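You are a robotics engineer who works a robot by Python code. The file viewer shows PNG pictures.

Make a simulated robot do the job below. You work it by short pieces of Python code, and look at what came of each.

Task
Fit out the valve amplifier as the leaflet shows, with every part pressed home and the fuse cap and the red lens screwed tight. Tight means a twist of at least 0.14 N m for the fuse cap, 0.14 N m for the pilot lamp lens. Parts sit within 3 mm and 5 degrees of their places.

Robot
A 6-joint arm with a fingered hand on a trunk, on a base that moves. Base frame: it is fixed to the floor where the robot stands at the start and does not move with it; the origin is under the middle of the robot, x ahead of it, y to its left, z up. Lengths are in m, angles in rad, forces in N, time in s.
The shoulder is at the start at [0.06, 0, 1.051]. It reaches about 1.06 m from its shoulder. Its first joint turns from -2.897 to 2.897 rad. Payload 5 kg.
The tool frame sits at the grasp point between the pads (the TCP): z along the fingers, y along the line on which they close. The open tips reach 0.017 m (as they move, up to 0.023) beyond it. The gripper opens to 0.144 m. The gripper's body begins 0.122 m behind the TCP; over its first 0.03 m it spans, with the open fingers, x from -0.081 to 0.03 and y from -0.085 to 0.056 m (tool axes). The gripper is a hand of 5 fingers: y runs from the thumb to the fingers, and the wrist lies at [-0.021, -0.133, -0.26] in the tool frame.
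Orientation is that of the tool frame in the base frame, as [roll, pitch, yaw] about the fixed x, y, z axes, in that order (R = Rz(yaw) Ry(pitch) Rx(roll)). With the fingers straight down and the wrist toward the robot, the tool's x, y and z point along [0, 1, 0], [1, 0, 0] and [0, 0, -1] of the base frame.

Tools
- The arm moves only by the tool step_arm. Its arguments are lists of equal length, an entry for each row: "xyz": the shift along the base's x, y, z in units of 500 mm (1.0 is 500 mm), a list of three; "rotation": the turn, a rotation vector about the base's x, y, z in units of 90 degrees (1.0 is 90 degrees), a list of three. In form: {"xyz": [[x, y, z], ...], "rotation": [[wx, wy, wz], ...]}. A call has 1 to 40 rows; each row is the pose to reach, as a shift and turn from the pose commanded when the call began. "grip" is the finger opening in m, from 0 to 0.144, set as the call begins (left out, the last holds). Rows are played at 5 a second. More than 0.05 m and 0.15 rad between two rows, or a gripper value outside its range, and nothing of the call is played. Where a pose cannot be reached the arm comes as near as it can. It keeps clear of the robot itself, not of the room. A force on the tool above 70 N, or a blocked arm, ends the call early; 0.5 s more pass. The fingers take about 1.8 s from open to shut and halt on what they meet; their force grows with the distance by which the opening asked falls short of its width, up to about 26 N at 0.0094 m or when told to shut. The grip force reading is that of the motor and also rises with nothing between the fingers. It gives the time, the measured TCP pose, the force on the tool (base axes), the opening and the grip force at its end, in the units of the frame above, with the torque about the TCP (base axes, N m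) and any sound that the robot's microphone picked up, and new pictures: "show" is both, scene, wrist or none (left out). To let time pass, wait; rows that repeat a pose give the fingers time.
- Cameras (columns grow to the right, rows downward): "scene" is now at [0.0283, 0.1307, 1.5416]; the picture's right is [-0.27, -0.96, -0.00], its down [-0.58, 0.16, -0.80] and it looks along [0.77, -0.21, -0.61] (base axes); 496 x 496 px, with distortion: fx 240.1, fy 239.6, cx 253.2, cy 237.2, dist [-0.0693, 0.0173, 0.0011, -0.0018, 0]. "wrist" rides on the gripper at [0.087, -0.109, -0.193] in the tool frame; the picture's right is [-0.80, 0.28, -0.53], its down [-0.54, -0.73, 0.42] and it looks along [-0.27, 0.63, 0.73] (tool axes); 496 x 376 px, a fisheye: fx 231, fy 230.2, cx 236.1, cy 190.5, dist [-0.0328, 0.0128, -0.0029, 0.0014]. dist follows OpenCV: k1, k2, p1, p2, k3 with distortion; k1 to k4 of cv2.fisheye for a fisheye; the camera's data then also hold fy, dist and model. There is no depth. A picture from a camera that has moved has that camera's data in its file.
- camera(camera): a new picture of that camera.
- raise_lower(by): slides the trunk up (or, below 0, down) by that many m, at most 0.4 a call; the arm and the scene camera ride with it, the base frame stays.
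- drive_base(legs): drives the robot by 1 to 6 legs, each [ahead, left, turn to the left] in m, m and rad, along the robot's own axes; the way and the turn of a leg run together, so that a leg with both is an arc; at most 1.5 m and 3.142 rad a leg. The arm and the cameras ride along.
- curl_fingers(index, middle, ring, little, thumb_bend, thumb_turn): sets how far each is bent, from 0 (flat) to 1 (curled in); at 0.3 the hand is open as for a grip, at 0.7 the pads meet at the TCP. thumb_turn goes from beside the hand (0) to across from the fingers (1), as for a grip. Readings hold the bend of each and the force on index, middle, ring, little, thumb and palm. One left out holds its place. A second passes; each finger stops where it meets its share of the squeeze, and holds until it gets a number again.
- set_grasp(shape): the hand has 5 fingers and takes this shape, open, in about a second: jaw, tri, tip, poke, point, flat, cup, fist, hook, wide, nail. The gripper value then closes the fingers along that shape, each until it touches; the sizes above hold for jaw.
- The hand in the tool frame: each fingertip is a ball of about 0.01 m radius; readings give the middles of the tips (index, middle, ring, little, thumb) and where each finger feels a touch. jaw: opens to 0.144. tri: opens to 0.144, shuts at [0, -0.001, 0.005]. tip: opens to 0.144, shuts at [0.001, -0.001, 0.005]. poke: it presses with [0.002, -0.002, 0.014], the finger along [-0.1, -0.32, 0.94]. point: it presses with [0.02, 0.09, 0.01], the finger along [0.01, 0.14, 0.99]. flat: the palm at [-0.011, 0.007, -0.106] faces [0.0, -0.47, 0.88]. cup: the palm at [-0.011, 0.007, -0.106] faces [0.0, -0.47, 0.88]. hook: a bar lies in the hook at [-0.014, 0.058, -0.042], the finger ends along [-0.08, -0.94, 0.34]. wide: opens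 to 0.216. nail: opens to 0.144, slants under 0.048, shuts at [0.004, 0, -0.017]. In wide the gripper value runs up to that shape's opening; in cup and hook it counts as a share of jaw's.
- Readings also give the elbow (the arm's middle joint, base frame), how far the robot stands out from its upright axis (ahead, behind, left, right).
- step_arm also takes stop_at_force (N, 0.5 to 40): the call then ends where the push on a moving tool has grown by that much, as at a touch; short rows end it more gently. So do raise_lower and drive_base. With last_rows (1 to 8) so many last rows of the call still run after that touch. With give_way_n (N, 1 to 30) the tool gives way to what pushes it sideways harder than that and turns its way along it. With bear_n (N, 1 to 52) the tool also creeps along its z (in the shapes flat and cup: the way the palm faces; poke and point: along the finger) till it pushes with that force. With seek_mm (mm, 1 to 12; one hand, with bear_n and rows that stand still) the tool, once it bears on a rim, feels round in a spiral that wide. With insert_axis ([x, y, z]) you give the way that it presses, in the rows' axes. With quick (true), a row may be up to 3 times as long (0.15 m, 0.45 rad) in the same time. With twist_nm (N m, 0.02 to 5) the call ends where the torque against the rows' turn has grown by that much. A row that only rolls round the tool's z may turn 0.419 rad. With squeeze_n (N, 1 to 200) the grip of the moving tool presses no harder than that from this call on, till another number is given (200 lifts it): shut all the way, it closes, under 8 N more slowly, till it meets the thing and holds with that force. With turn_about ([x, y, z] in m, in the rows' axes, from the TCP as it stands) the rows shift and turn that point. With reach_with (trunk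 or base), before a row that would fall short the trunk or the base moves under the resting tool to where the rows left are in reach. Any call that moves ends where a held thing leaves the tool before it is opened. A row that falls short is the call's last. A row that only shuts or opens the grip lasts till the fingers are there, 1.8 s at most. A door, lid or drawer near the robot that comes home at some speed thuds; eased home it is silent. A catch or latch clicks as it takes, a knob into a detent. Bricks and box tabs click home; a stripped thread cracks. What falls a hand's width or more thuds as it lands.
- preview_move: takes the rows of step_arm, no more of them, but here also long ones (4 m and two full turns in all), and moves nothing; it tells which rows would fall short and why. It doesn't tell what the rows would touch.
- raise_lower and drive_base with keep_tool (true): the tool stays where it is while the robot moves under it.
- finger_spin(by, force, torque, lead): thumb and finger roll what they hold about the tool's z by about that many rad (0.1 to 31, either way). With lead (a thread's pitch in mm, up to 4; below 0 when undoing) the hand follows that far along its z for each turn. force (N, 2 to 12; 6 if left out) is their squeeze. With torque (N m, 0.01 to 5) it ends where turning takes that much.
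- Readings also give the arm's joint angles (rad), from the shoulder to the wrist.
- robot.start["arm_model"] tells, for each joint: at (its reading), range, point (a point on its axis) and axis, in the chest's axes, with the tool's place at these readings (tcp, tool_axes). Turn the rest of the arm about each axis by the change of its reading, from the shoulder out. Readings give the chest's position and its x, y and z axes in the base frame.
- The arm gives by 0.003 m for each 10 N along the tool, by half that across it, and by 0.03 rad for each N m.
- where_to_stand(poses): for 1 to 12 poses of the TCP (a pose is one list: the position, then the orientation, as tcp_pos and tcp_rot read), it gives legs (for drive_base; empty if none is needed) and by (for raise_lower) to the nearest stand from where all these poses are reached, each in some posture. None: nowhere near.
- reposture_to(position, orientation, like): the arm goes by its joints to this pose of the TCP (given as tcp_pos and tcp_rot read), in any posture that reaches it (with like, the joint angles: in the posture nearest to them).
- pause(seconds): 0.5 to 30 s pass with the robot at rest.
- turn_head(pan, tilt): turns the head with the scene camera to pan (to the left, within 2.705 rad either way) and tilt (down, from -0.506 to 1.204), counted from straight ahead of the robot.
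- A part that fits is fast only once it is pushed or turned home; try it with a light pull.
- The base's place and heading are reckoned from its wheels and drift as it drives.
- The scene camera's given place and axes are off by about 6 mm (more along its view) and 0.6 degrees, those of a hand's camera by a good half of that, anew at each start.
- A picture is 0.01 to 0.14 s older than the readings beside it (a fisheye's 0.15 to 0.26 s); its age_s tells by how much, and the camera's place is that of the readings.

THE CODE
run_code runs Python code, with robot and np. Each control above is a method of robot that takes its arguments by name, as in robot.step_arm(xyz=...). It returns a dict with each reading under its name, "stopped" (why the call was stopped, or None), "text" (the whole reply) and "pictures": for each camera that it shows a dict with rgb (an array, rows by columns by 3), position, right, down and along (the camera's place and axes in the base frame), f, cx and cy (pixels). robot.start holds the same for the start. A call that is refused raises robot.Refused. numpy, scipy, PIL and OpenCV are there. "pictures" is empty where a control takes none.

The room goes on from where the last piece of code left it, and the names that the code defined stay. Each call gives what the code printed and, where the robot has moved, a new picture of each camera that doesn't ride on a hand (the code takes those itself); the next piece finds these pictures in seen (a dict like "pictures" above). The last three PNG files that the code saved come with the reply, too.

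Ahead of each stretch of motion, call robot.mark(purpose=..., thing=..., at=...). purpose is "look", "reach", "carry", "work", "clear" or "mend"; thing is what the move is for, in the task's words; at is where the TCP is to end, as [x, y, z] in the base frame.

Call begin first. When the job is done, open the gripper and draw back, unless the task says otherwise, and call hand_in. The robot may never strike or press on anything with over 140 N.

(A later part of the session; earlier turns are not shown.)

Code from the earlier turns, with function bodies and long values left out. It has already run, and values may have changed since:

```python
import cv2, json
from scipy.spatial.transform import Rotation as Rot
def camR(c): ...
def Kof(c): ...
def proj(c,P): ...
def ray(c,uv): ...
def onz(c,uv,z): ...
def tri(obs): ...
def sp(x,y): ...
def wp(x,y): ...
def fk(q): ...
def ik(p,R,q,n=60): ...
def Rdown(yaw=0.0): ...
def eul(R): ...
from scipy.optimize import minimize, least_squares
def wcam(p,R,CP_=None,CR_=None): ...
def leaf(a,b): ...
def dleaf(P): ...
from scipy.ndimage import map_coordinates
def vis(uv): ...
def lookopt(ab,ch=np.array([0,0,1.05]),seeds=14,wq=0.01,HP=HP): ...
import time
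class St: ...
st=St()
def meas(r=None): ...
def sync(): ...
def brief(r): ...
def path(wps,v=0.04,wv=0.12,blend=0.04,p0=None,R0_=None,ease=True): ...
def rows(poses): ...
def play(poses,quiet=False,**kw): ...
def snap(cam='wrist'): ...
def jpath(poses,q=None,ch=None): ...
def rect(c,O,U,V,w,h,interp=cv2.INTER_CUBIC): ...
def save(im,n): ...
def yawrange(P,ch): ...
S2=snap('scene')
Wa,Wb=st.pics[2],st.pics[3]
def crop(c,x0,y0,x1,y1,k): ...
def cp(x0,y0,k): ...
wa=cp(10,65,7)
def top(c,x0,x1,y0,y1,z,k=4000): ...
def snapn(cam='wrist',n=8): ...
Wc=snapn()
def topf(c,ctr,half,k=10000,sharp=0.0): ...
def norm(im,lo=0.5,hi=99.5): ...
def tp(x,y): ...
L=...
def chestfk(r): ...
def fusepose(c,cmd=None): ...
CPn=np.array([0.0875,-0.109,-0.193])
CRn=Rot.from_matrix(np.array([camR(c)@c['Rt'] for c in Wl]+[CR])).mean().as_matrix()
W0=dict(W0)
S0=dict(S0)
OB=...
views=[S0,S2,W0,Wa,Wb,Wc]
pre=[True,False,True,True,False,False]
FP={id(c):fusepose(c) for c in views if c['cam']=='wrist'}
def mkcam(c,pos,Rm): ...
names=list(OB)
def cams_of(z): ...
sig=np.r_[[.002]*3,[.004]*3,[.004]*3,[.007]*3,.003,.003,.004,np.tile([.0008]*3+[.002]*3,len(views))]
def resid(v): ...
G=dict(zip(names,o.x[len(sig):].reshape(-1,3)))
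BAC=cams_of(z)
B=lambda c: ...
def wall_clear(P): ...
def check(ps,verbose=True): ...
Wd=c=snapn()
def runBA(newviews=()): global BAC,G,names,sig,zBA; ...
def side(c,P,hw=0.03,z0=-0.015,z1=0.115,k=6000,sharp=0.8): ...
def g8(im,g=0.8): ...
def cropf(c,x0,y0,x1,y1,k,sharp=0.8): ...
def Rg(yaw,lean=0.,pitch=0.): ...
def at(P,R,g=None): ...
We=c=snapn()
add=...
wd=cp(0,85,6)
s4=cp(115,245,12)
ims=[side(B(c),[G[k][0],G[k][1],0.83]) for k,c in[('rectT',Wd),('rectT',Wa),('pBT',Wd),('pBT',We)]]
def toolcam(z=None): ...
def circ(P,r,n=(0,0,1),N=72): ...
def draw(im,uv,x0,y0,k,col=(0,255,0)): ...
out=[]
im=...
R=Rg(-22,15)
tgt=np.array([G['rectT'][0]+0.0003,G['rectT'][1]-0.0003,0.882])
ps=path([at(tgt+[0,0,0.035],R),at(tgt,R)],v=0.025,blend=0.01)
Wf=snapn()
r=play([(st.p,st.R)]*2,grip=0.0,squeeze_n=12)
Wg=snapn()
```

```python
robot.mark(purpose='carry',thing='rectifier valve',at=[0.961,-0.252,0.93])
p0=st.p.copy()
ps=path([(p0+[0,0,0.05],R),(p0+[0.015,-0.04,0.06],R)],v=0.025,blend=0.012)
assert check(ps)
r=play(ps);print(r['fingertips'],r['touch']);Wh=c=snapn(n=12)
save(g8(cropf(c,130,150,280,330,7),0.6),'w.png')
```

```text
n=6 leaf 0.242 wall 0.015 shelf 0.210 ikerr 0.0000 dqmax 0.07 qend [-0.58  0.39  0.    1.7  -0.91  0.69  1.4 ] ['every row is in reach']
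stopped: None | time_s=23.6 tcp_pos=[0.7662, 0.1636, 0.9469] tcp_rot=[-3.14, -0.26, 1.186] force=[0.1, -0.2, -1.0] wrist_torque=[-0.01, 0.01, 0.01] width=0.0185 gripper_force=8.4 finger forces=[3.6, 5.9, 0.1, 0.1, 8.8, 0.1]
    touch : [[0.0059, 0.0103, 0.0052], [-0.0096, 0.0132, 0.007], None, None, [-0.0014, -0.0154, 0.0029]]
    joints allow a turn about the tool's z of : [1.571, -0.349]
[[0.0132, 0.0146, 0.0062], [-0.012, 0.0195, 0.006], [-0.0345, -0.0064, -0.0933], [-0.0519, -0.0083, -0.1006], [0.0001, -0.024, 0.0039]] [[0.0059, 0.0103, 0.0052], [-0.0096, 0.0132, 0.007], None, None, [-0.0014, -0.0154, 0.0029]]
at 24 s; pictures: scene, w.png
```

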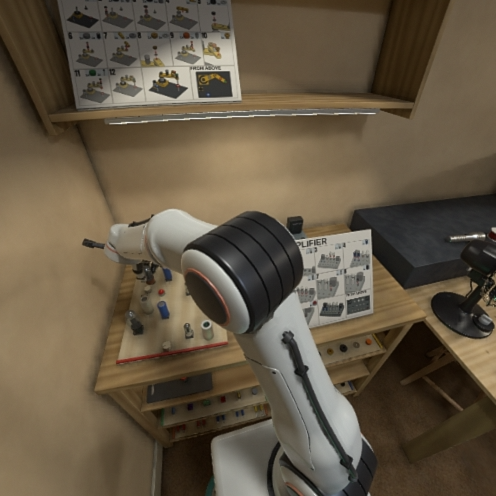

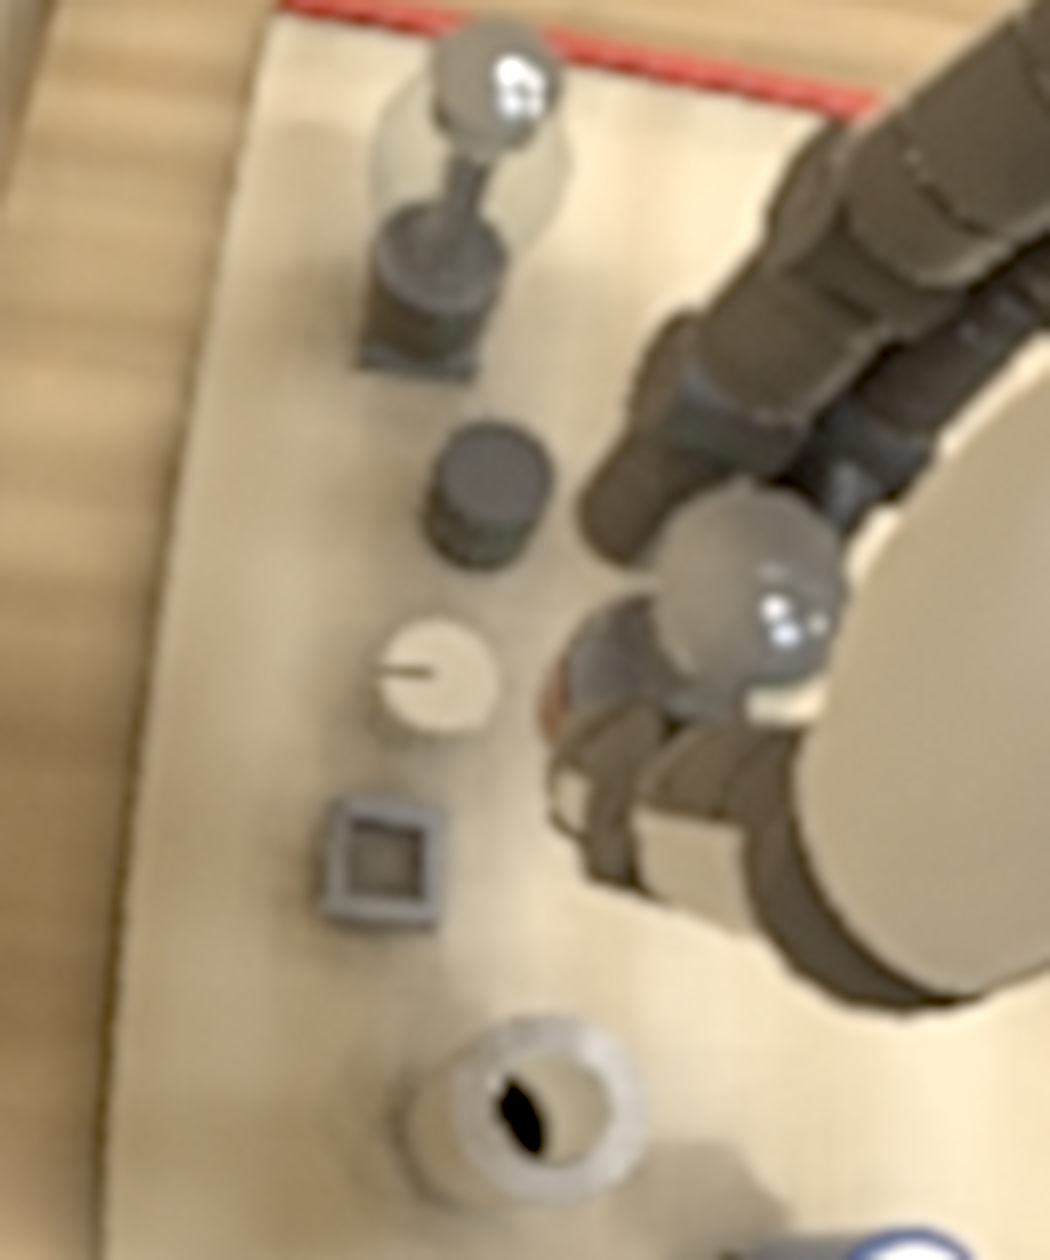

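```python
wh=cp(130,150,7)
OB['knD']=[(Wd,wd(326,565)),(Wh,wh(439,676)),(Wa,wa(596,309)),(Wb,wp(119,302)),(S2,s4(388,522))]
OB['canC'].append((Wh,wh(551,1109)));OB['pBT'].append((Wh,wh(498,84)))
OB['fcapT']=[(Wh,wh(492,479)),(Wd,wd(460,445)),(S2,s4(425,400))]
OB['rail_fl'].append((Wh,wh(280,5)))
runBA([Wh])
def topv(c,P,half=0.025,k=7000): return g8(topf(B(c),P,half,k,0.8),0.65)
zk=0.849
row1=[topv(c,[G[k][0],G[k][1],G[k][2]]) for k,c in[('knD',Wh),('knE',Wd),('knC',Wd),('knB',Wd)]]
row2=[topv(Wh,[0.7528,0.2037,0.838]),topv(Wd,[G['svB'][0],G['svB'][1],0.838]),topv(Wd,[G['pBT'][0],G['pBT'][1],0.84]),topv(Wh,[G['pBT'][0],G['pBT'][1],0.84])]
row3=[topv(We,[G['pAT'][0],G['pAT'][1],0.865]),topv(Wf,[G['pAT'][0],G['pAT'][1],0.865]),topv(Wf,[0.7528,0.2037,0.865]),topv(Wa,G['knA'])]
save(np.vstack([np.hstack(r_) for r_ in(row1,row2,row3)]),'a.png')
save(cv2.resize(g8(Wh['f32'],0.7),None,fx=3,fy=3,interpolation=cv2.INTER_CUBIC),'w.png')
```

```text
[-0.001   0.0003 -0.0011  0.0045 -0.0044 -0.001   0.0017  0.0001 -0.0018  0.0065  0.0021  0.0037  0.0001 -0.0016  0.0014] rms 0.28069574714369355
Traceback (most recent call last):
  File "code25", line 12, in <module>
    row3=[topv(We,[G['pAT'][0],G['pAT'][1],0.865]),topv(Wf,[G['pAT'][0],G['pAT'][1],0.865]),topv(Wf,[0.7528,0.2037,0.865]),topv(Wa,G['knA'])]
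                                                   ~~~~^^^^^^^^^^^^^^^^^^^^^^^^^^^^^^^^^^^^
  File "code25", line 8, in topv
    def topv(c,P,half=0.025,k=7000): return g8(topf(B(c),P,half,k,0.8),0.65)
                                                    ~^^^
  File "code17", line 2, in <lambda>
    B=lambda c:BAC[id(c)]
               ~~~^^^^^^^
KeyError: 139943792593536
at 24 s; pictures: none, as the robot has not moved
```

```python
def B(c):
    if id(c) in BAC: return BAC[id(c)]
    if c['cam']=='wrist':
        p,R_=fusepose(c);return mkcam(c,p+R_@(CPn+zBA[:3]),Rot.from_rotvec(zBA[3:6]).as_matrix()@CRn@R_.T)
    return mkcam(c,c['position']+zBA[6:9],Rot.from_rotvec(zBA[9:12]).as_matrix()@camR(c))
row3=[topv(We,[G['pAT'][0],G['pAT'][1],0.865]),topv(Wf,[G['pAT'][0],G['pAT'][1],0.865]),topv(Wf,[0.7528,0.2037,0.865]),topv(Wa,G['knA'])]
save(np.vstack([np.hstack(r_) for r_ in(row1,row2,row3)]),'a.png')
save(cv2.resize(g8(Wf['f32'],0.7),None,fx=3,fy=3,interpolation=cv2.INTER_CUBIC),'w.png')
```

```text
at 24 s; pictures: a.png, w.png
```

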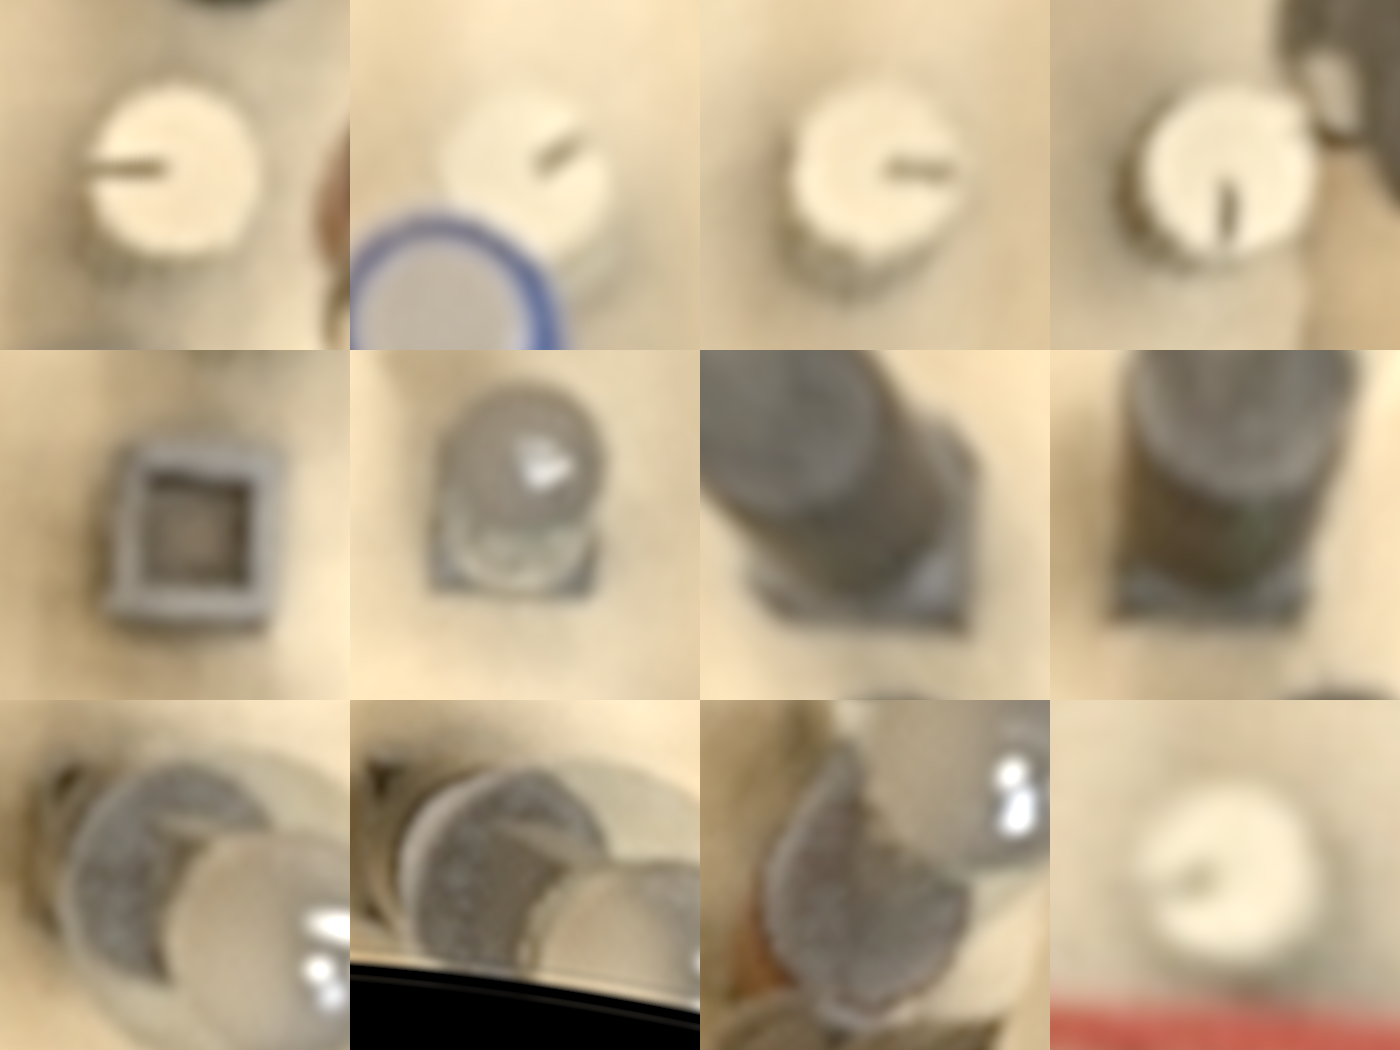

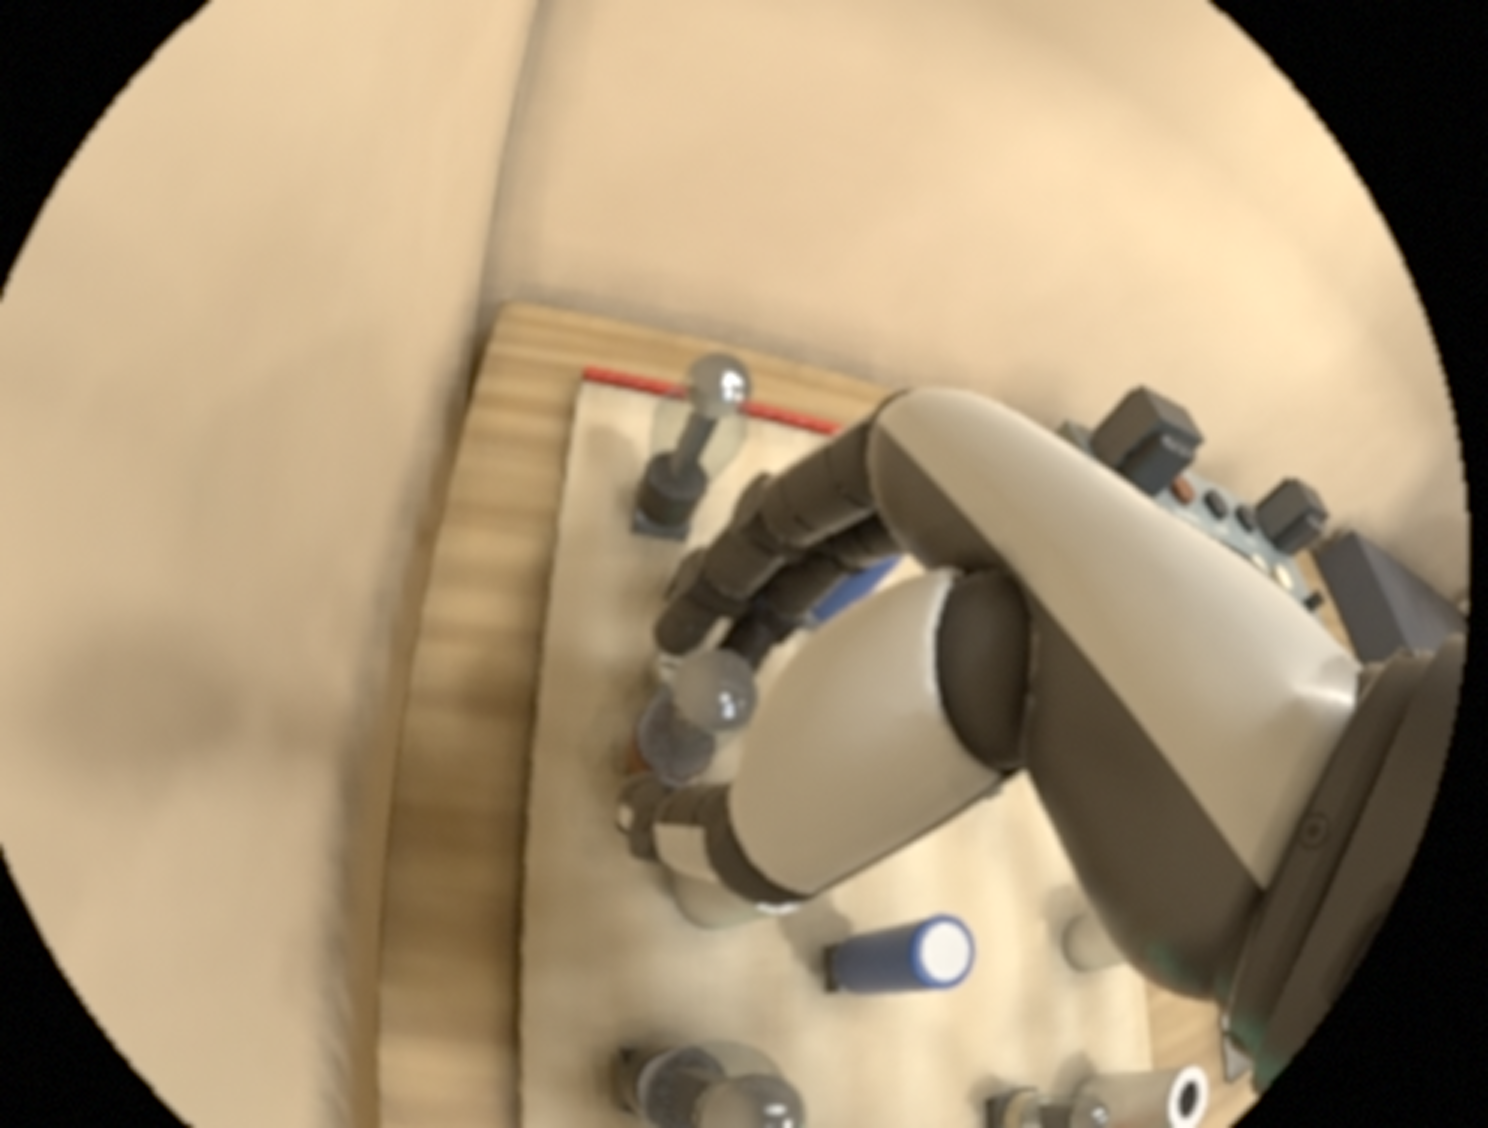

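```python
def gray(c): return c.get('f32',c['rgb'].astype(np.float32)).mean(2)
def blob(im,uv,sign=-1,rad=3.0,s0=1.2):
    """fit a Gaussian spot on a sloping ground; gives its middle"""
    u0,v0=uv
    for it in range(2):
        ys,xs=np.mgrid[int(v0)-5:int(v0)+7,int(u0)-5:int(u0)+7];m=np.hypot(xs-u0,ys-v0)<=rad;xs=xs[m];ys=ys[m];I=im[ys,xs]
        f=lambda p:p[0]+p[1]*np.exp(-((xs-p[2])**2+(ys-p[3])**2)/(2*p[4]**2))-I
        o=least_squares(lambda p:np.r_[f(p),(p[4]-s0)*10],[np.median(I),sign*20,u0,v0,s0]);u0,v0=o.x[2:4]
        if np.hypot(u0-uv[0],v0-uv[1])>2.5: return None
    return np.array([u0,v0])
# holes as read in the top views (10 px per mm, 360 px tiles)
tiles={'rect':(0,[(124,132),(236,136),(146,236),(210,234)]),'pw1':(1,[(543,105),(476,178),(600,190),(557,248)]),'c1':(2,[(900,124),(846,216),(933,227)]),'c2':(3,[(1258,124),(1206,216),(1290,227)]),
'pre1':(4,[(181,484),(128,542),(222,543),(193,595)]),'pre2':(5,[(541,483),(496,547),(586,548),(554,594)]),'pre3':(6,[(906,485),(858,547),(955,548),(921,592)])}
HUV={};g=gray(Wc)
for k,(i,pp) in tiles.items():
    uvs=[]
    for x,y in pp:
        P=L[i]+[0.018-(y-360*(i//4)+.5)/1e4,0.018-(x-360*(i%4)+.5)/1e4,0];uv=proj(Wc,P)[0];b=blob(g,uv,-1,2.6);uvs.append(uv if b is None else b)
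    HUV[k]=np.array(uvs);X=np.array([onz(B(Wc),uv,0.8855) for uv in uvs])
    Rz=Rot.from_euler('z',0.04).as_matrix();print(k,X.mean(0),((X-X.mean(0))@Rz.T)[:,:2].ravel().round(4)*1000)
ims=[]
for k,c in[('pBT',Wd),('pBT',Wf),('capB',Wd),('capA',Wd),('svC',Wd),('svC',Wc),('svB',Wd),('capA',Wf)]:
    im=g8(topf(B(c),[G[k][0],G[k][1],0.838],0.022,8000,0.8),0.6).copy();cv2.circle(im,(176,176),3,(255,0,0),-1);ims.append(im)
im=g8(topf(B(Wh),[G['rectT'][0],G['rectT'][1],0.838],0.022,8000,0.8),0.6)
save(np.vstack([np.hstack(ims[:4]),np.hstack(ims[4:])]),'a.png')
```

```text
rect [ 0.9605 -0.2538  0.8855] [ 5.5  6.1  5.7 -6.1 -5.9  3.4 -5.3 -3.4]
pw1 [ 0.9575 -0.3204  0.8855] [ 8.5  0.4 -0.2  7.5 -0.7 -6.3 -7.6 -1.6]
c1 [ 0.8836 -0.1599  0.8855] [ 7.2 -0.5 -3.2  5.1 -4.  -4.6]
c2 [ 0.8812 -0.216   0.8855] [ 7.2 -0.6 -3.2  4.9 -4.  -4.4]
pre1 [ 0.8898 -0.2832  0.8855] [ 6.2  0.3 -0.3  5.8 -0.2 -4.4 -5.6 -1.6]
pre2 [ 0.8872 -0.3415  0.8855] [ 6.5  0.6 -0.5  5.4 -0.7 -4.5 -5.3 -1.5]
pre3 [ 0.8845 -0.399   0.8855] [ 6.3  0.4 -0.2  5.8 -1.4 -4.3 -4.7 -1.9]
at 24 s; pictures: a.png
```

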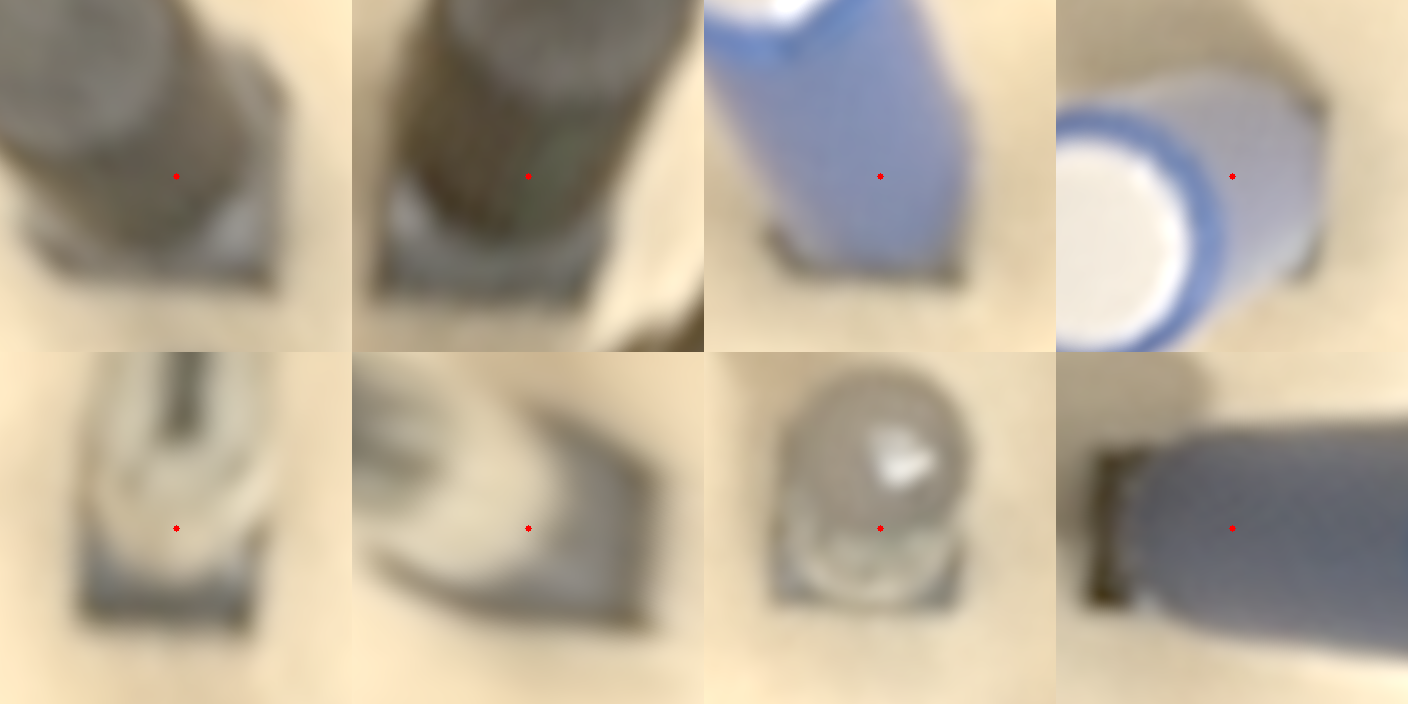

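```python
def smp(im,uv): return np.stack([map_coordinates(im[...,k],[uv[...,1],uv[...,0]],order=3,mode='nearest') for k in range(3)],-1)
def edges(c,uv,nrm,rng=2.5,log=True):
    im=c.get('f32',c['rgb'].astype(np.float32))
    t=np.arange(-rng-.5,rng+.51,0.125);pr=smp(im,uv[:,None,:]+t[None,:,None]*nrm[:,None,:])
    gm=np.linalg.norm(pr[:,8:]-pr[:,:-8],axis=2);t=t[4:-4];i=gm.argmax(1);ok=(i>0)&(i<len(t)-1)
    return t[i],gm.max(1)*ok
def fitedges(model,x0,sigp,rngs=(2.5,1.5,1.2),gmin=3.0):
    """model(x) -> list of (camera, polyline in 3D)"""
    x=np.array(x0,float);x0=x.copy();sigp=np.array(sigp,float)
    for rng in rngs:
        T=[]
        for c,P in model(x):
            uv=proj(c,P);d=np.gradient(uv,axis=0);n=np.c_[d[:,1],-d[:,0]];n/=np.linalg.norm(n,axis=1)[:,None]+1e-12
            t,g_=edges(c,uv,n,rng);T.append((uv+n*t[:,None],n,np.clip(g_/12,0,1)*(g_>gmin)*np.sqrt(np.minimum(np.linalg.norm(d,axis=1),2)/2)))
        def res(y):
            return np.r_[y,np.concatenate([((proj(c,P)-q)*n).sum(1)*w_/0.25 for (c,P),(q,n,w_) in zip(model(x0+y*sigp),T)])]
        o=least_squares(res,(x-x0)/sigp,loss='cauchy');x=x0+o.x*sigp
    cov=np.linalg.inv(o.jac.T@o.jac);return x,np.sqrt(np.diag(cov))*sigp
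def arc(c,P,r,a0,a1,ax=(0,0,1),N=None):
    """circle about ax; angle 0 faces the camera, + is counter-clockwise about ax"""
    ax=np.array(ax,float);ax/=np.linalg.norm(ax);a=c['position']-P;a=a-ax*(a@ax);a/=np.linalg.norm(a);b=np.cross(ax,a)
    t=np.radians(np.linspace(a0,a1,N or max(4,int(abs(a1-a0)/8))))[:,None];return P+r*(np.cos(t)*a+np.sin(t)*b)
def silh(c,P,r,h0,h1,s,ax=(0,0,1),N=10):
    """a cylinder's side line; s=+1 is on the camera's right"""
    ax=np.array(ax,float);ax/=np.linalg.norm(ax);a=c['position']-P;a=a-ax*(a@ax);D=np.linalg.norm(a);a/=D;b=np.cross(ax,a);th=np.arccos(min(r/D,1))
    return P+r*(np.cos(th)*a+s*np.sin(th)*b)+np.linspace(h0,h1,N)[:,None]*ax
def sph(c,P,r,a0=0,a1=360,up=(0,0,1)):
    """a ball's outline; angle 0 is toward up"""
    d=P-c['position'];D=np.linalg.norm(d);d=d/D;a=np.array(up,float);a=a-d*(a@d);a/=np.linalg.norm(a);b=np.cross(d,a);t=np.radians(np.linspace(a0,a1,max(4,int(abs(a1-a0)/8))))[:,None]
    return P-d*r*r/D+r*np.sqrt(1-(r/D)**2)*(np.cos(t)*a+np.sin(t)*b)
def seg(A,B_,N=8,m=0.12): return np.array(A)+np.linspace(m,1-m,N)[:,None]*(np.array(B_)-np.array(A))
def boxc(x,y,sx,sy,z,yaw=-0.056):
    Rz=Rot.from_euler('z',yaw).as_matrix();return np.array([[-1,1,0],[-1,-1,0],[1,-1,0],[1,1,0]])*[sx/2,sy/2,0]@Rz.T+[x,y,z] # FL FR BR BL
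def show(items,name='a.png',half=24,k=9,ncol=4,gam=0.6):
    ims=[]
    for c,ctr,lines in items:
        u=proj(c,ctr)[0];x0=int(np.clip(u[0]-half,0,c['rgb'].shape[1]-2*half));y0=int(np.clip(u[1]-half,0,c['rgb'].shape[0]-2*half))
        im=g8(cropf(c,x0,y0,x0+2*half,y0+2*half,k,0.6),gam).copy()
        for j,P in enumerate(lines):
            col=(0,255,0)
            if isinstance(P,tuple): P,col=P
            draw(im,proj(c,P),x0,y0,k,col)
        ims.append(im)
    ncol=min(ncol,len(ims))
    while len(ims)%ncol: ims.append(ims[0]*0)
    save(np.vstack([np.hstack(ims[i:i+ncol]) for i in range(0,len(ims),ncol)]),name)
cl_=lambda P:np.r_[P,P[:1]]
cH=B(Wh)
def mcol(x):
    t=boxc(x[0],x[1],x[2],x[3],0.839);i=boxc(x[0],x[1],x[2]-x[4],x[3]-x[4],0.839)
    return [(cH,seg(t[a],t[b])) for a,b in((1,2),(2,3))]+[(cH,seg(i[a],i[(a+1)%4])) for a in range(4)]
xc,e=fitedges(mcol,[0.753,0.2015,0.024,0.0235,0.008],[.003,.003,.002,.002,.0005]);print('collar',xc,e)
cs=[B(Wf),B(We),B(Wd),B(Wa)]
def mval(x):
    out=[];P=lambda z:np.array([x[0],x[1],z])
    out+=[(cs[0],arc(cs[0],P(x[2]),x[3],-130,80)),(cs[0],sph(cs[0],P(x[4]),x[5],-110,110)),(cs[1],sph(cs[1],P(x[4]),x[5],-110,110)),(cs[1],arc(cs[1],P(x[2]),x[3],-110,-20))]
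    out+=[(cs[2],sph(cs[2],P(x[4]),x[5],-90,90)),(cs[2],silh(cs[2],P(0),x[3],0.845,0.865,-1)),(cs[2],silh(cs[2],P(0),x[3],0.85,0.865,1))]
    return out
xv,e=fitedges(mval,[G['rectT'][0],G['rectT'][1],0.863,0.015,0.908,0.0135],[.003,.003,.004,.001,.004,.001]);print('valve',xv,e)
items=[]
for c in cs+[cH]:
    items.append((c,[xv[0],xv[1],0.86],[P for cc,P in mval(xv)+mcol(xc) if cc is c]+[(cl_(boxc(*xc[:4],z)),(255,0,0)) for z in(0.831,)]))
show(items,half=28,ncol=3)
```

```text
collar [0.7517 0.2005 0.0251 0.0249 0.0087] [0.0002 0.0002 0.0006 0.0004 0.0005]
valve [0.7505 0.2025 0.861  0.0158 0.9077 0.0142] [0.0001 0.0001 0.0006 0.0002 0.0005 0.0002]
at 24 s; pictures: a.png
```

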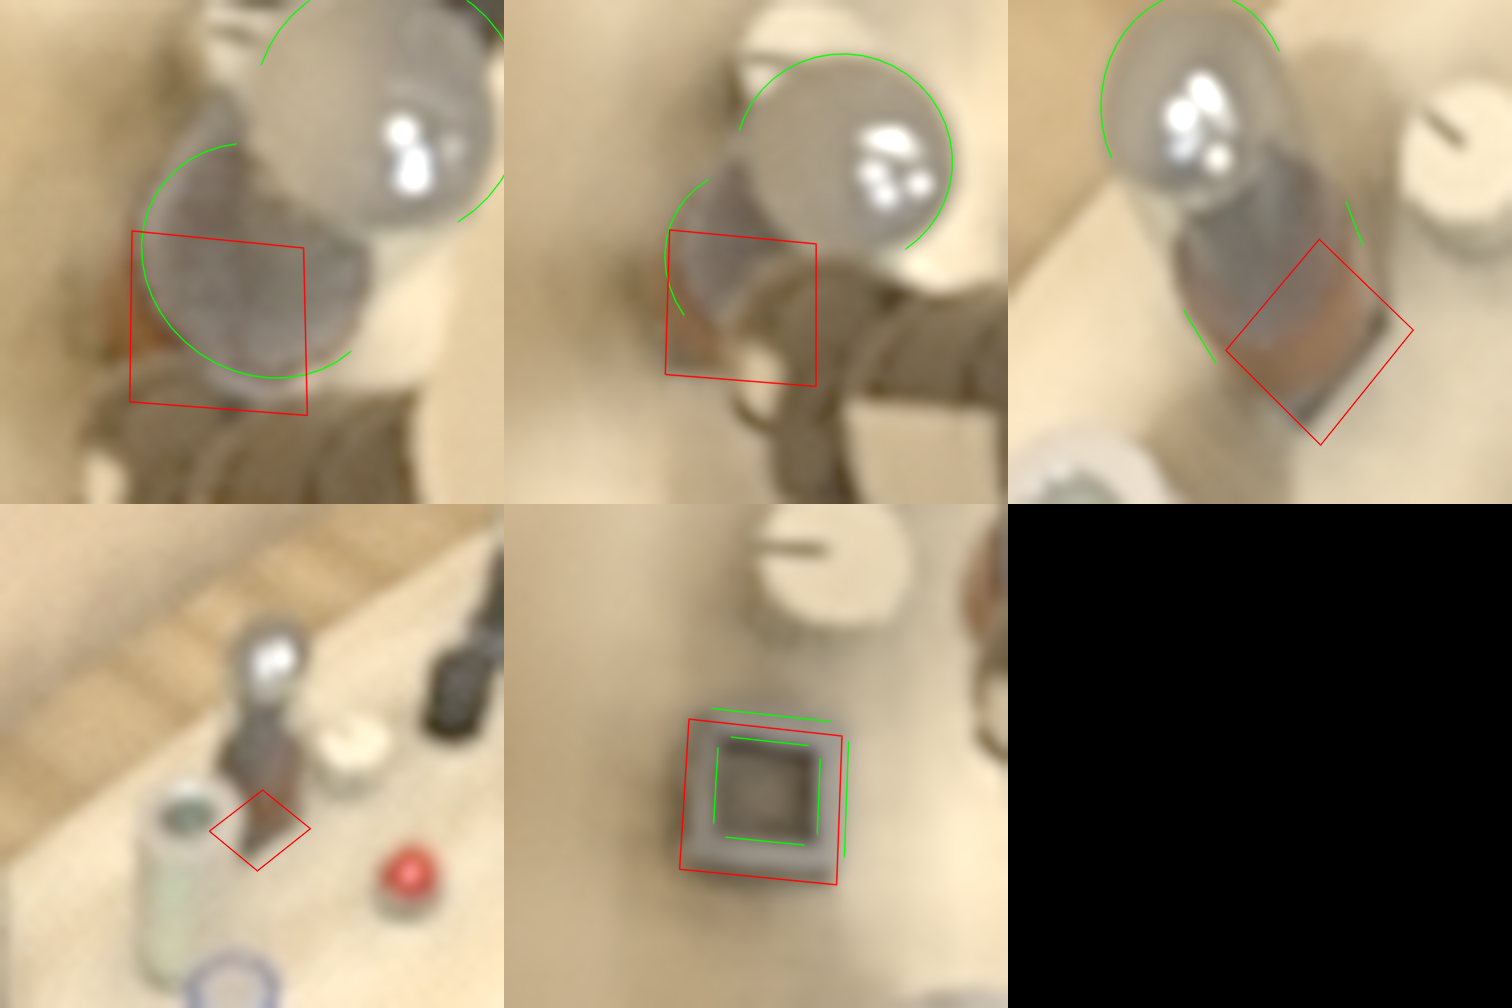

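```python
def circ_obs(c,P,r,a0=-180,a1=180,rngs=(2.5,1.5,1.0),sr=0.0008):
    cb=B(c);P=np.array(P,float)
    m=lambda x:[(cb,arc(cb,np.array([x[0],x[1],P[2]]),x[2],a0,a1))]
    x,e=fitedges(m,[P[0],P[1],r],[.003,.003,sr],rngs);Q=np.array([x[0],x[1],P[2]])
    return proj(cb,Q)[0],x[2],(cb,Q,[m(x)[0][1]])
def sph_obs(c,P,r,a0=-110,a1=110):
    cb=B(c);P=np.array(P,float);M=camR(cb)
    m=lambda x:[(cb,sph(cb,P+x[0]*M[0]+x[1]*M[1],x[2],a0,a1))]
    x,e=fitedges(m,[0,0,r],[.003,.003,.0004]);Q=P+x[0]*M[0]+x[1]*M[1]
    return proj(cb,Q)[0],x[2],(cb,Q,[m(x)[0][1]])
def setob(k,c,uv): OB[k]=[(a,b) for a,b in OB.get(k,[]) if a is not c]+[(c,tuple(uv))]
items=[]
for k,r_,cs_ in[('capA',0.0095,[Wa,Wd,We,Wf,Wh]),('capB',0.0095,[Wa,Wd]),('canB',0.009,[Wa,Wd,We]),('canA',0.009,[Wa,We,Wf]),('canC',0.009,[Wa,Wd,Wh]),('knD',0.012,[Wd,Wh]),('knC',0.012,[Wd,Wc]),('knB',0.012,[Wd]),('fcapT',0.0115,[Wd,Wh])]:
    for c in cs_:
        uv,rr,it=circ_obs(c,G[k],r_);items.append(it);print(k,c['id'],uv.round(2),round(rr*1e3,1));setob(k,c,uv)
for k,r_,cs_ in[('pBT',0.0135,[Wd,We,Wf,Wh]),('rectT',0.0137,[Wd,We,Wf])]:
    for c in cs_:
        uv,rr,it=sph_obs(c,G[k],r_);items.append(it);print(k,c['id'],uv.round(2),round(rr*1e3,1));setob(k,c,uv)
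show(items,half=20,k=6,ncol=6)
```

```text
capA 2 [ 82.47 137.06] 11.5
capA 8 [ 27.9  281.69] 10.5
capA 10 [283.05 318.56] 10.3
capA 12 [314.74 316.73] 10.2
capA 14 [260.2  335.64] 10.3
capB 2 [125.97 101.8 ] 13.1
capB 8 [113.08 166.48] 12.2
canB 2 [121.7  175.17] 8.4
canB 8 [138.94 362.63] 9.4
canB 10 [360.5  311.52] 8.4
canA 2 [ 95.74 202.87] 8.8
canA 10 [363.66 365.28] 8.6
canA 12 [395.67 365.98] 8.3
canC 2 [ 76.35 117.39] 8.1
canC 8 [  9.46 222.49] 9.7
canC 14 [208.98 308.02] 9.3
knD 8 [ 53.53 178.35] 11.9
knD 14 [192.39 246.13] 11.8
knC 8 [190.17 219.65] 11.7
knC 6 [ 14.82 112.02] 12.0
knB 8 [196.04 277.39] 11.9
fcapT 8 [ 75.97 157.93] 12.8
fcapT 14 [200.64 216.77] 12.5
pBT 8 [ 92.76 103.35] 13.7
pBT 10 [222.12 156.21] 13.7
pBT 12 [238.77 128.09] 13.8
pBT 14 [200.1  161.26] 13.4
rectT 8 [ 23.3  173.67] 14.6
rectT 10 [217.84 247.37] 14.1
rectT 12 [236.61 230.44] 14.8
at 24 s; pictures: a.png
```

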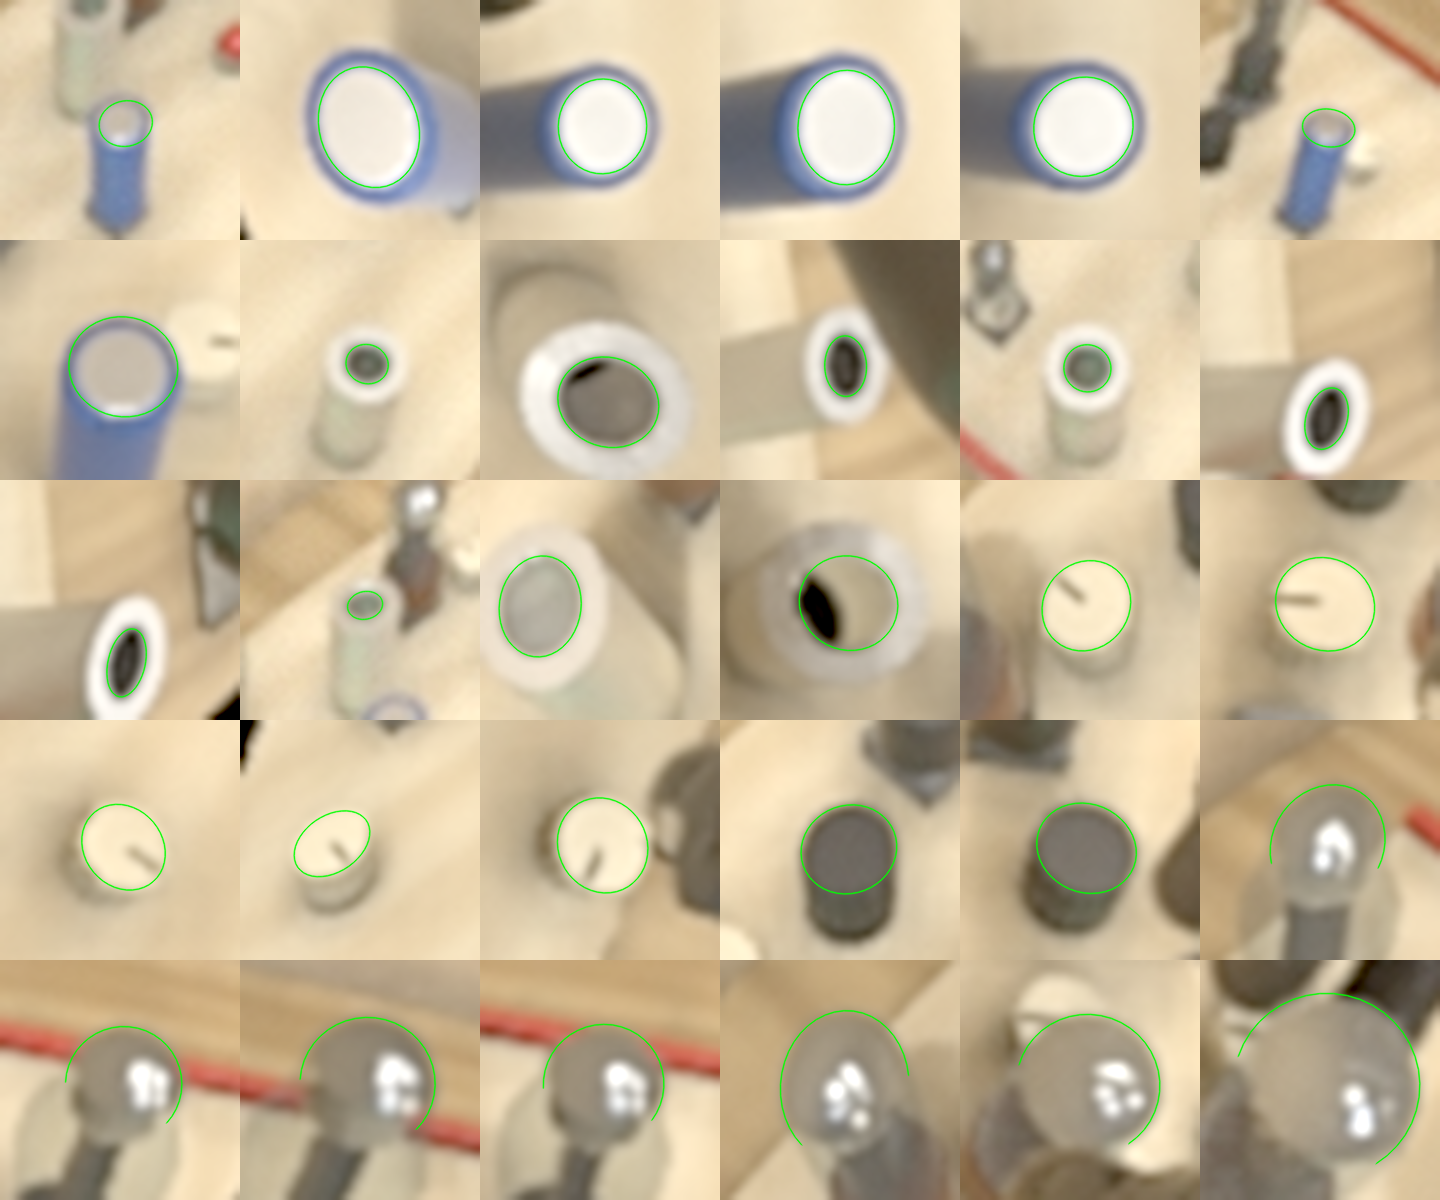

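```python
for k,v in {'rail_fl':(584,373),'rect':(1184,487),'pw1':(1216,503),'pw2':(1246,516)}.items(): setob(k,Wf,wp(*v))
OB['capA']=[(c,uv) for c,uv in OB['capA'] if c is not Wa]+[(Wa,wa(504,501))]
OB['capB']=[(c,uv) for c,uv in OB['capB'] if c is not Wd]+[(Wd,wd(680,497))]
runBA([Wf])
for k in ['rectT','pBT','capA','capB','canA','canC','knD','rect','c1']: print(k,G[k],[(c.get('id'),(proj(B(c),G[k])[0]-uv).round(1).tolist()) for c,uv in OB[k]])
cH=B(Wh);xc,e=fitedges(mcol,[0.753,0.2015,0.024,0.0235,0.008],[.003,.003,.002,.002,.0005]);print('collar',xc,e)
# capacitor A: collar faces against the can's own outline, view by view
items=[]
for c in (We,Wf,Wh,Wd):
    cb=B(c);P=G['capA']*[1,1,0]
    m=lambda x:[(cb,silh(cb,P+[x[0],0,0],x[1],0.846,0.875,s,N=14)) for s in(-1,1)]
    x,e=fitedges(m,[0,0.0125],[.003,.001]);print(c['id'],'axis dx',x)
    items.append((cb,P+[0,0,0.84],[q for _,q in m(x)]+[(cl_(boxc(P[0]+x[0],P[1],0.021,0.023,z)),(255,0,0)) for z in(0.831,0.839)]))
for c in (We,Wd):
    cb=B(c);items.append((cb,[G['rectT'][0],G['rectT'][1],0.84],[(cl_(boxc(G['rectT'][0],G['rectT'][1],0.0245,0.0235,z)),(255,0,0)) for z in(0.831,)]+[circ([G['rectT'][0],G['rectT'][1],0.839],0.0155)]))
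show(items,half=16,k=15,ncol=3)
```

```text
[-0.0005  0.0017 -0.0019  0.0038 -0.0049 -0.0004  0.0014  0.0007 -0.0012  0.0052  0.0028  0.0038 -0.0005 -0.0012  0.0011] rms 0.272910218236899
rectT [0.7523 0.2031 0.9071] [(2, [-0.1, 0.4]), (4, [-0.1, 0.1]), (3, [-0.5, -0.7]), (8, [0.5, -0.2]), (10, [-0.2, 0.0]), (12, [0.2, 0.1])]
pBT [0.8807 0.1956 0.9257] [(2, [-0.5, 0.3]), (4, [-0.1, -0.1]), (3, [0.2, 0.1]), (8, [0.1, -0.3]), (10, [0.1, 0.2]), (12, [-0.1, -0.3]), (14, [0.0, 0.4])]
capA [0.6598 0.1262 0.9009] [(None, [-0.4, 0.2]), (4, [-0.3, -0.2]), (None, [0.3, 0.7]), (3, [-0.1, 0.7]), (8, [-0.2, -0.2]), (10, [0.1, 0.0]), (12, [0.1, -0.1]), (14, [0.1, -0.0]), (2, [-0.0, 0.4])]
capB [0.8331 0.1154 0.9017] [(None, [-0.2, 0.1]), (4, [-0.3, -0.3]), (None, [-0.1, -0.5]), (3, [-0.0, 0.9]), (2, [-0.0, 0.0]), (8, [0.2, 0.1])]
canA [ 0.5513 -0.0071  0.8962] [(None, [0.0, -0.2]), (4, [0.0, 0.0]), (None, [0.0, -0.1]), (3, [0.1, 0.2]), (2, [-0.0, -0.2]), (10, [-0.1, 0.1]), (12, [0.0, 0.0])]
canC [0.6976 0.1833 0.8977] [(None, [0.2, -0.1]), (4, [0.3, 0.1]), (None, [-0.2, 0.4]), (3, [-0.3, 0.1]), (10, [0.4, -1.0]), (2, [-0.0, -0.2]), (8, [-0.1, 0.1]), (14, [-0.5, -0.0])]
knD [0.7894 0.1926 0.8507] [(2, [0.2, 0.2]), (3, [0.2, 0.1]), (4, [-0.2, -0.2]), (8, [-0.1, -0.1]), (14, [0.0, 0.1])]
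rect [ 0.9606 -0.2527  0.8873] [(None, [0.1, -0.0]), (4, [0.1, -0.0]), (3, [-0.1, -0.1]), (6, [-0.1, -0.0]), (2, [0.2, 0.2]), (12, [-0.1, -0.0])]
c1 [ 0.8864 -0.1601  0.885 ] [(None, [-0.2, 0.3]), (4, [0.1, 0.1]), (3, [-0.2, 0.1]), (6, [0.0, -0.3]), (2, [0.3, 0.5])]
collar [0.7531 0.2022 0.025  0.0249 0.0087] [0.0002 0.0001 0.0006 0.0004 0.0005]
10 axis dx [0.0004 0.0131]
12 axis dx [0.0001 0.0132]
14 axis dx [0.0002 0.0133]
8 axis dx [0.0012 0.0131]
at 24 s; pictures: a.png
```

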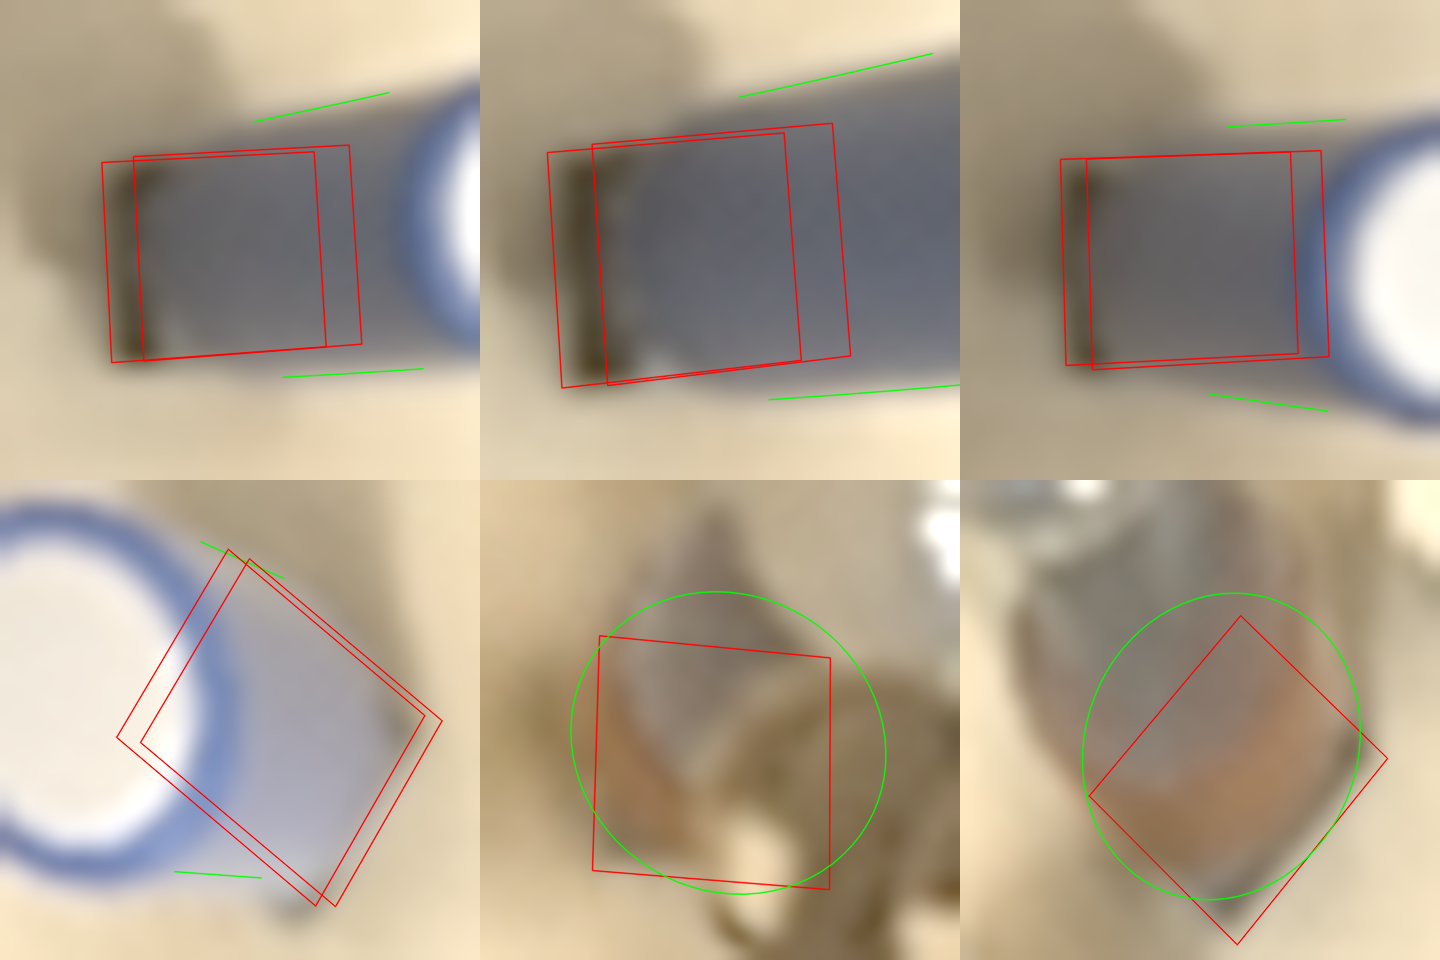

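```python
EXTRA=[('rectT',Wf,0.882,np.array([-0.0035,0.0017]),0.0008)]   # what the fingers felt
def runBA(newviews=()):
    global sig,names,G,BAC,zBA
    from scipy.sparse import lil_matrix
    for c in newviews:
        if not any(c is v for v in views):
            views.append(c);pre.append(False)
            if c['cam']=='wrist': FP[id(c)]=fusepose(c)
    names=list(OB);X0=np.array([G[k] if k in G else tri([(B(c),uv) for c,uv in OB[k]])[0] for k in names])
    sig=np.r_[[.002]*3,[.004]*3,[.004]*3,[.007]*3,.003,.003,.004,np.tile([.0006]*3+[.0015]*3,len(views))];ns=len(sig)
    byv=[([i for i,k in enumerate(names) for cc,uv in OB[k] if cc is c],np.array([uv for k in names for cc,uv in OB[k] if cc is c]),np.array([SIG.get((k,id(c)),0.3) for k in names for cc,uv in OB[k] if cc is c])) for c in views]
    def res(v):
        z=v[:ns]*sig;X=v[ns:].reshape(-1,3)*1e-3;cs=cams_of(z);ex=[]
        for k,c,zz,xy,s_ in EXTRA:
            P=X[names.index(k)].copy();P[2]=zz;cb=cs[id(c)];tc=toolcam(z);Pt=camR(tc).T@(camR(cb)@(P-cb['position']))+tc['position'];ex+=list((Pt[:2]-xy)/s_)
        for k,f_ in PRI: ex+=list(f_({n:X[names.index(n)] for n in k}))
        return np.r_[v[:ns],np.concatenate([((proj(cs[id(c)],X[ii])-uv)/s_[:,None]).ravel() for c,(ii,uv,s_) in zip(views,byv) if len(ii)]),ex]
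    z0=np.zeros(ns);z0[:len(zBA)]=zBA
    o=least_squares(res,np.r_[z0/sig,X0.ravel()*1e3],loss='soft_l1',f_scale=2.0,max_nfev=12)
    zBA=o.x[:ns]*sig;print('hand-eye',zBA[:6],'rms',np.sqrt((o.fun[ns:]**2).mean()))
    G.update(dict(zip(names,o.x[ns:].reshape(-1,3)*1e-3)));BAC=cams_of(zBA)
SIG={};PRI=[]
t=time.time();runBA();print(time.time()-t,G['rectT'],G['rect'])
def toolpose(c):
    cb=B(c);tc=toolcam();R_=camR(cb).T@camR(tc);return cb['position']-R_@tc['position'],R_
def axis_of(a,b,up0): 
    u=Rot.from_rotvec([a,b,0]).as_matrix()@up0;return u
def inhand(c,ref,feat,sigp=(.0015,.0015,.0007,.05,.05)):
    """ref=(P,up) in the tool frame; feat(cam,P,up)->polylines"""
    tc=dict(toolcam());tc['rgb']=c['rgb'];tc['f32']=c['f32']
    def m(x): return [(tc,q) for q in feat(tc,ref[0]+x[:3],axis_of(x[3],x[4],ref[1]))]
    x,e=fitedges(m,np.zeros(5),sigp,rngs=(4,2.5,1.5,1.2));return (ref[0]+x[:3],axis_of(x[3],x[4],ref[1])),e,(tc,ref[0],[q for _,q in m(x)])
pf,Rf=toolpose(Wf);ref=(Rf.T@(np.array([*G['rectT'][:2],0.882])-pf),Rf.T@[0,0,1.]);print(ref)
def feat_rect(tc,P,u): return [arc(tc,P-0.021*u,0.0155,-125,-65,u),sph(tc,P+0.0255*u,0.0132,-170,-60,u),sph(tc,P+0.0255*u,0.0138,60,140,u),arc(tc,P-0.042*u,0.0152,-85,-55,u)]
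items=[];IH={}
for n,c in(('f',Wf),('g',Wg),('h',Wh)):
    (P,u),e,it=inhand(c,ref,feat_rect);items.append(it);IH[n]=(P,u);print(n,P,u,'pins',P-0.051*u,e)
show(items,half=30,k=8,ncol=3)
```

```text
hand-eye [-0.0028  0.0019 -0.0029  0.0038 -0.0054  0.0014] rms 0.8971650693061753
7.9329094886779785 [0.7519 0.2007 0.9074] [ 0.9607 -0.2551  0.8883]
(array([-0.0029,  0.0017,  0.004 ]), array([ 0.2564, -0.    , -0.9666]))
f [-0.0001 -0.0012 -0.0054] [ 0.292  -0.005  -0.9564] pins [-0.015  -0.0009  0.0434] [0.0006 0.0008 0.0015 0.011  0.0053]
g [-0.0035  0.0008  0.0039] [ 0.2717 -0.0703 -0.9598] pins [-0.0174  0.0044  0.0528] [0.0003 0.0006 0.0007 0.0166 0.0045]
h [-0.0026  0.0002  0.0038] [ 0.2429 -0.0385 -0.9693] pins [-0.015   0.0021  0.0532] [0.0003 0.0005 0.0007 0.0087 0.0036]
at 24 s; pictures: a.png
```

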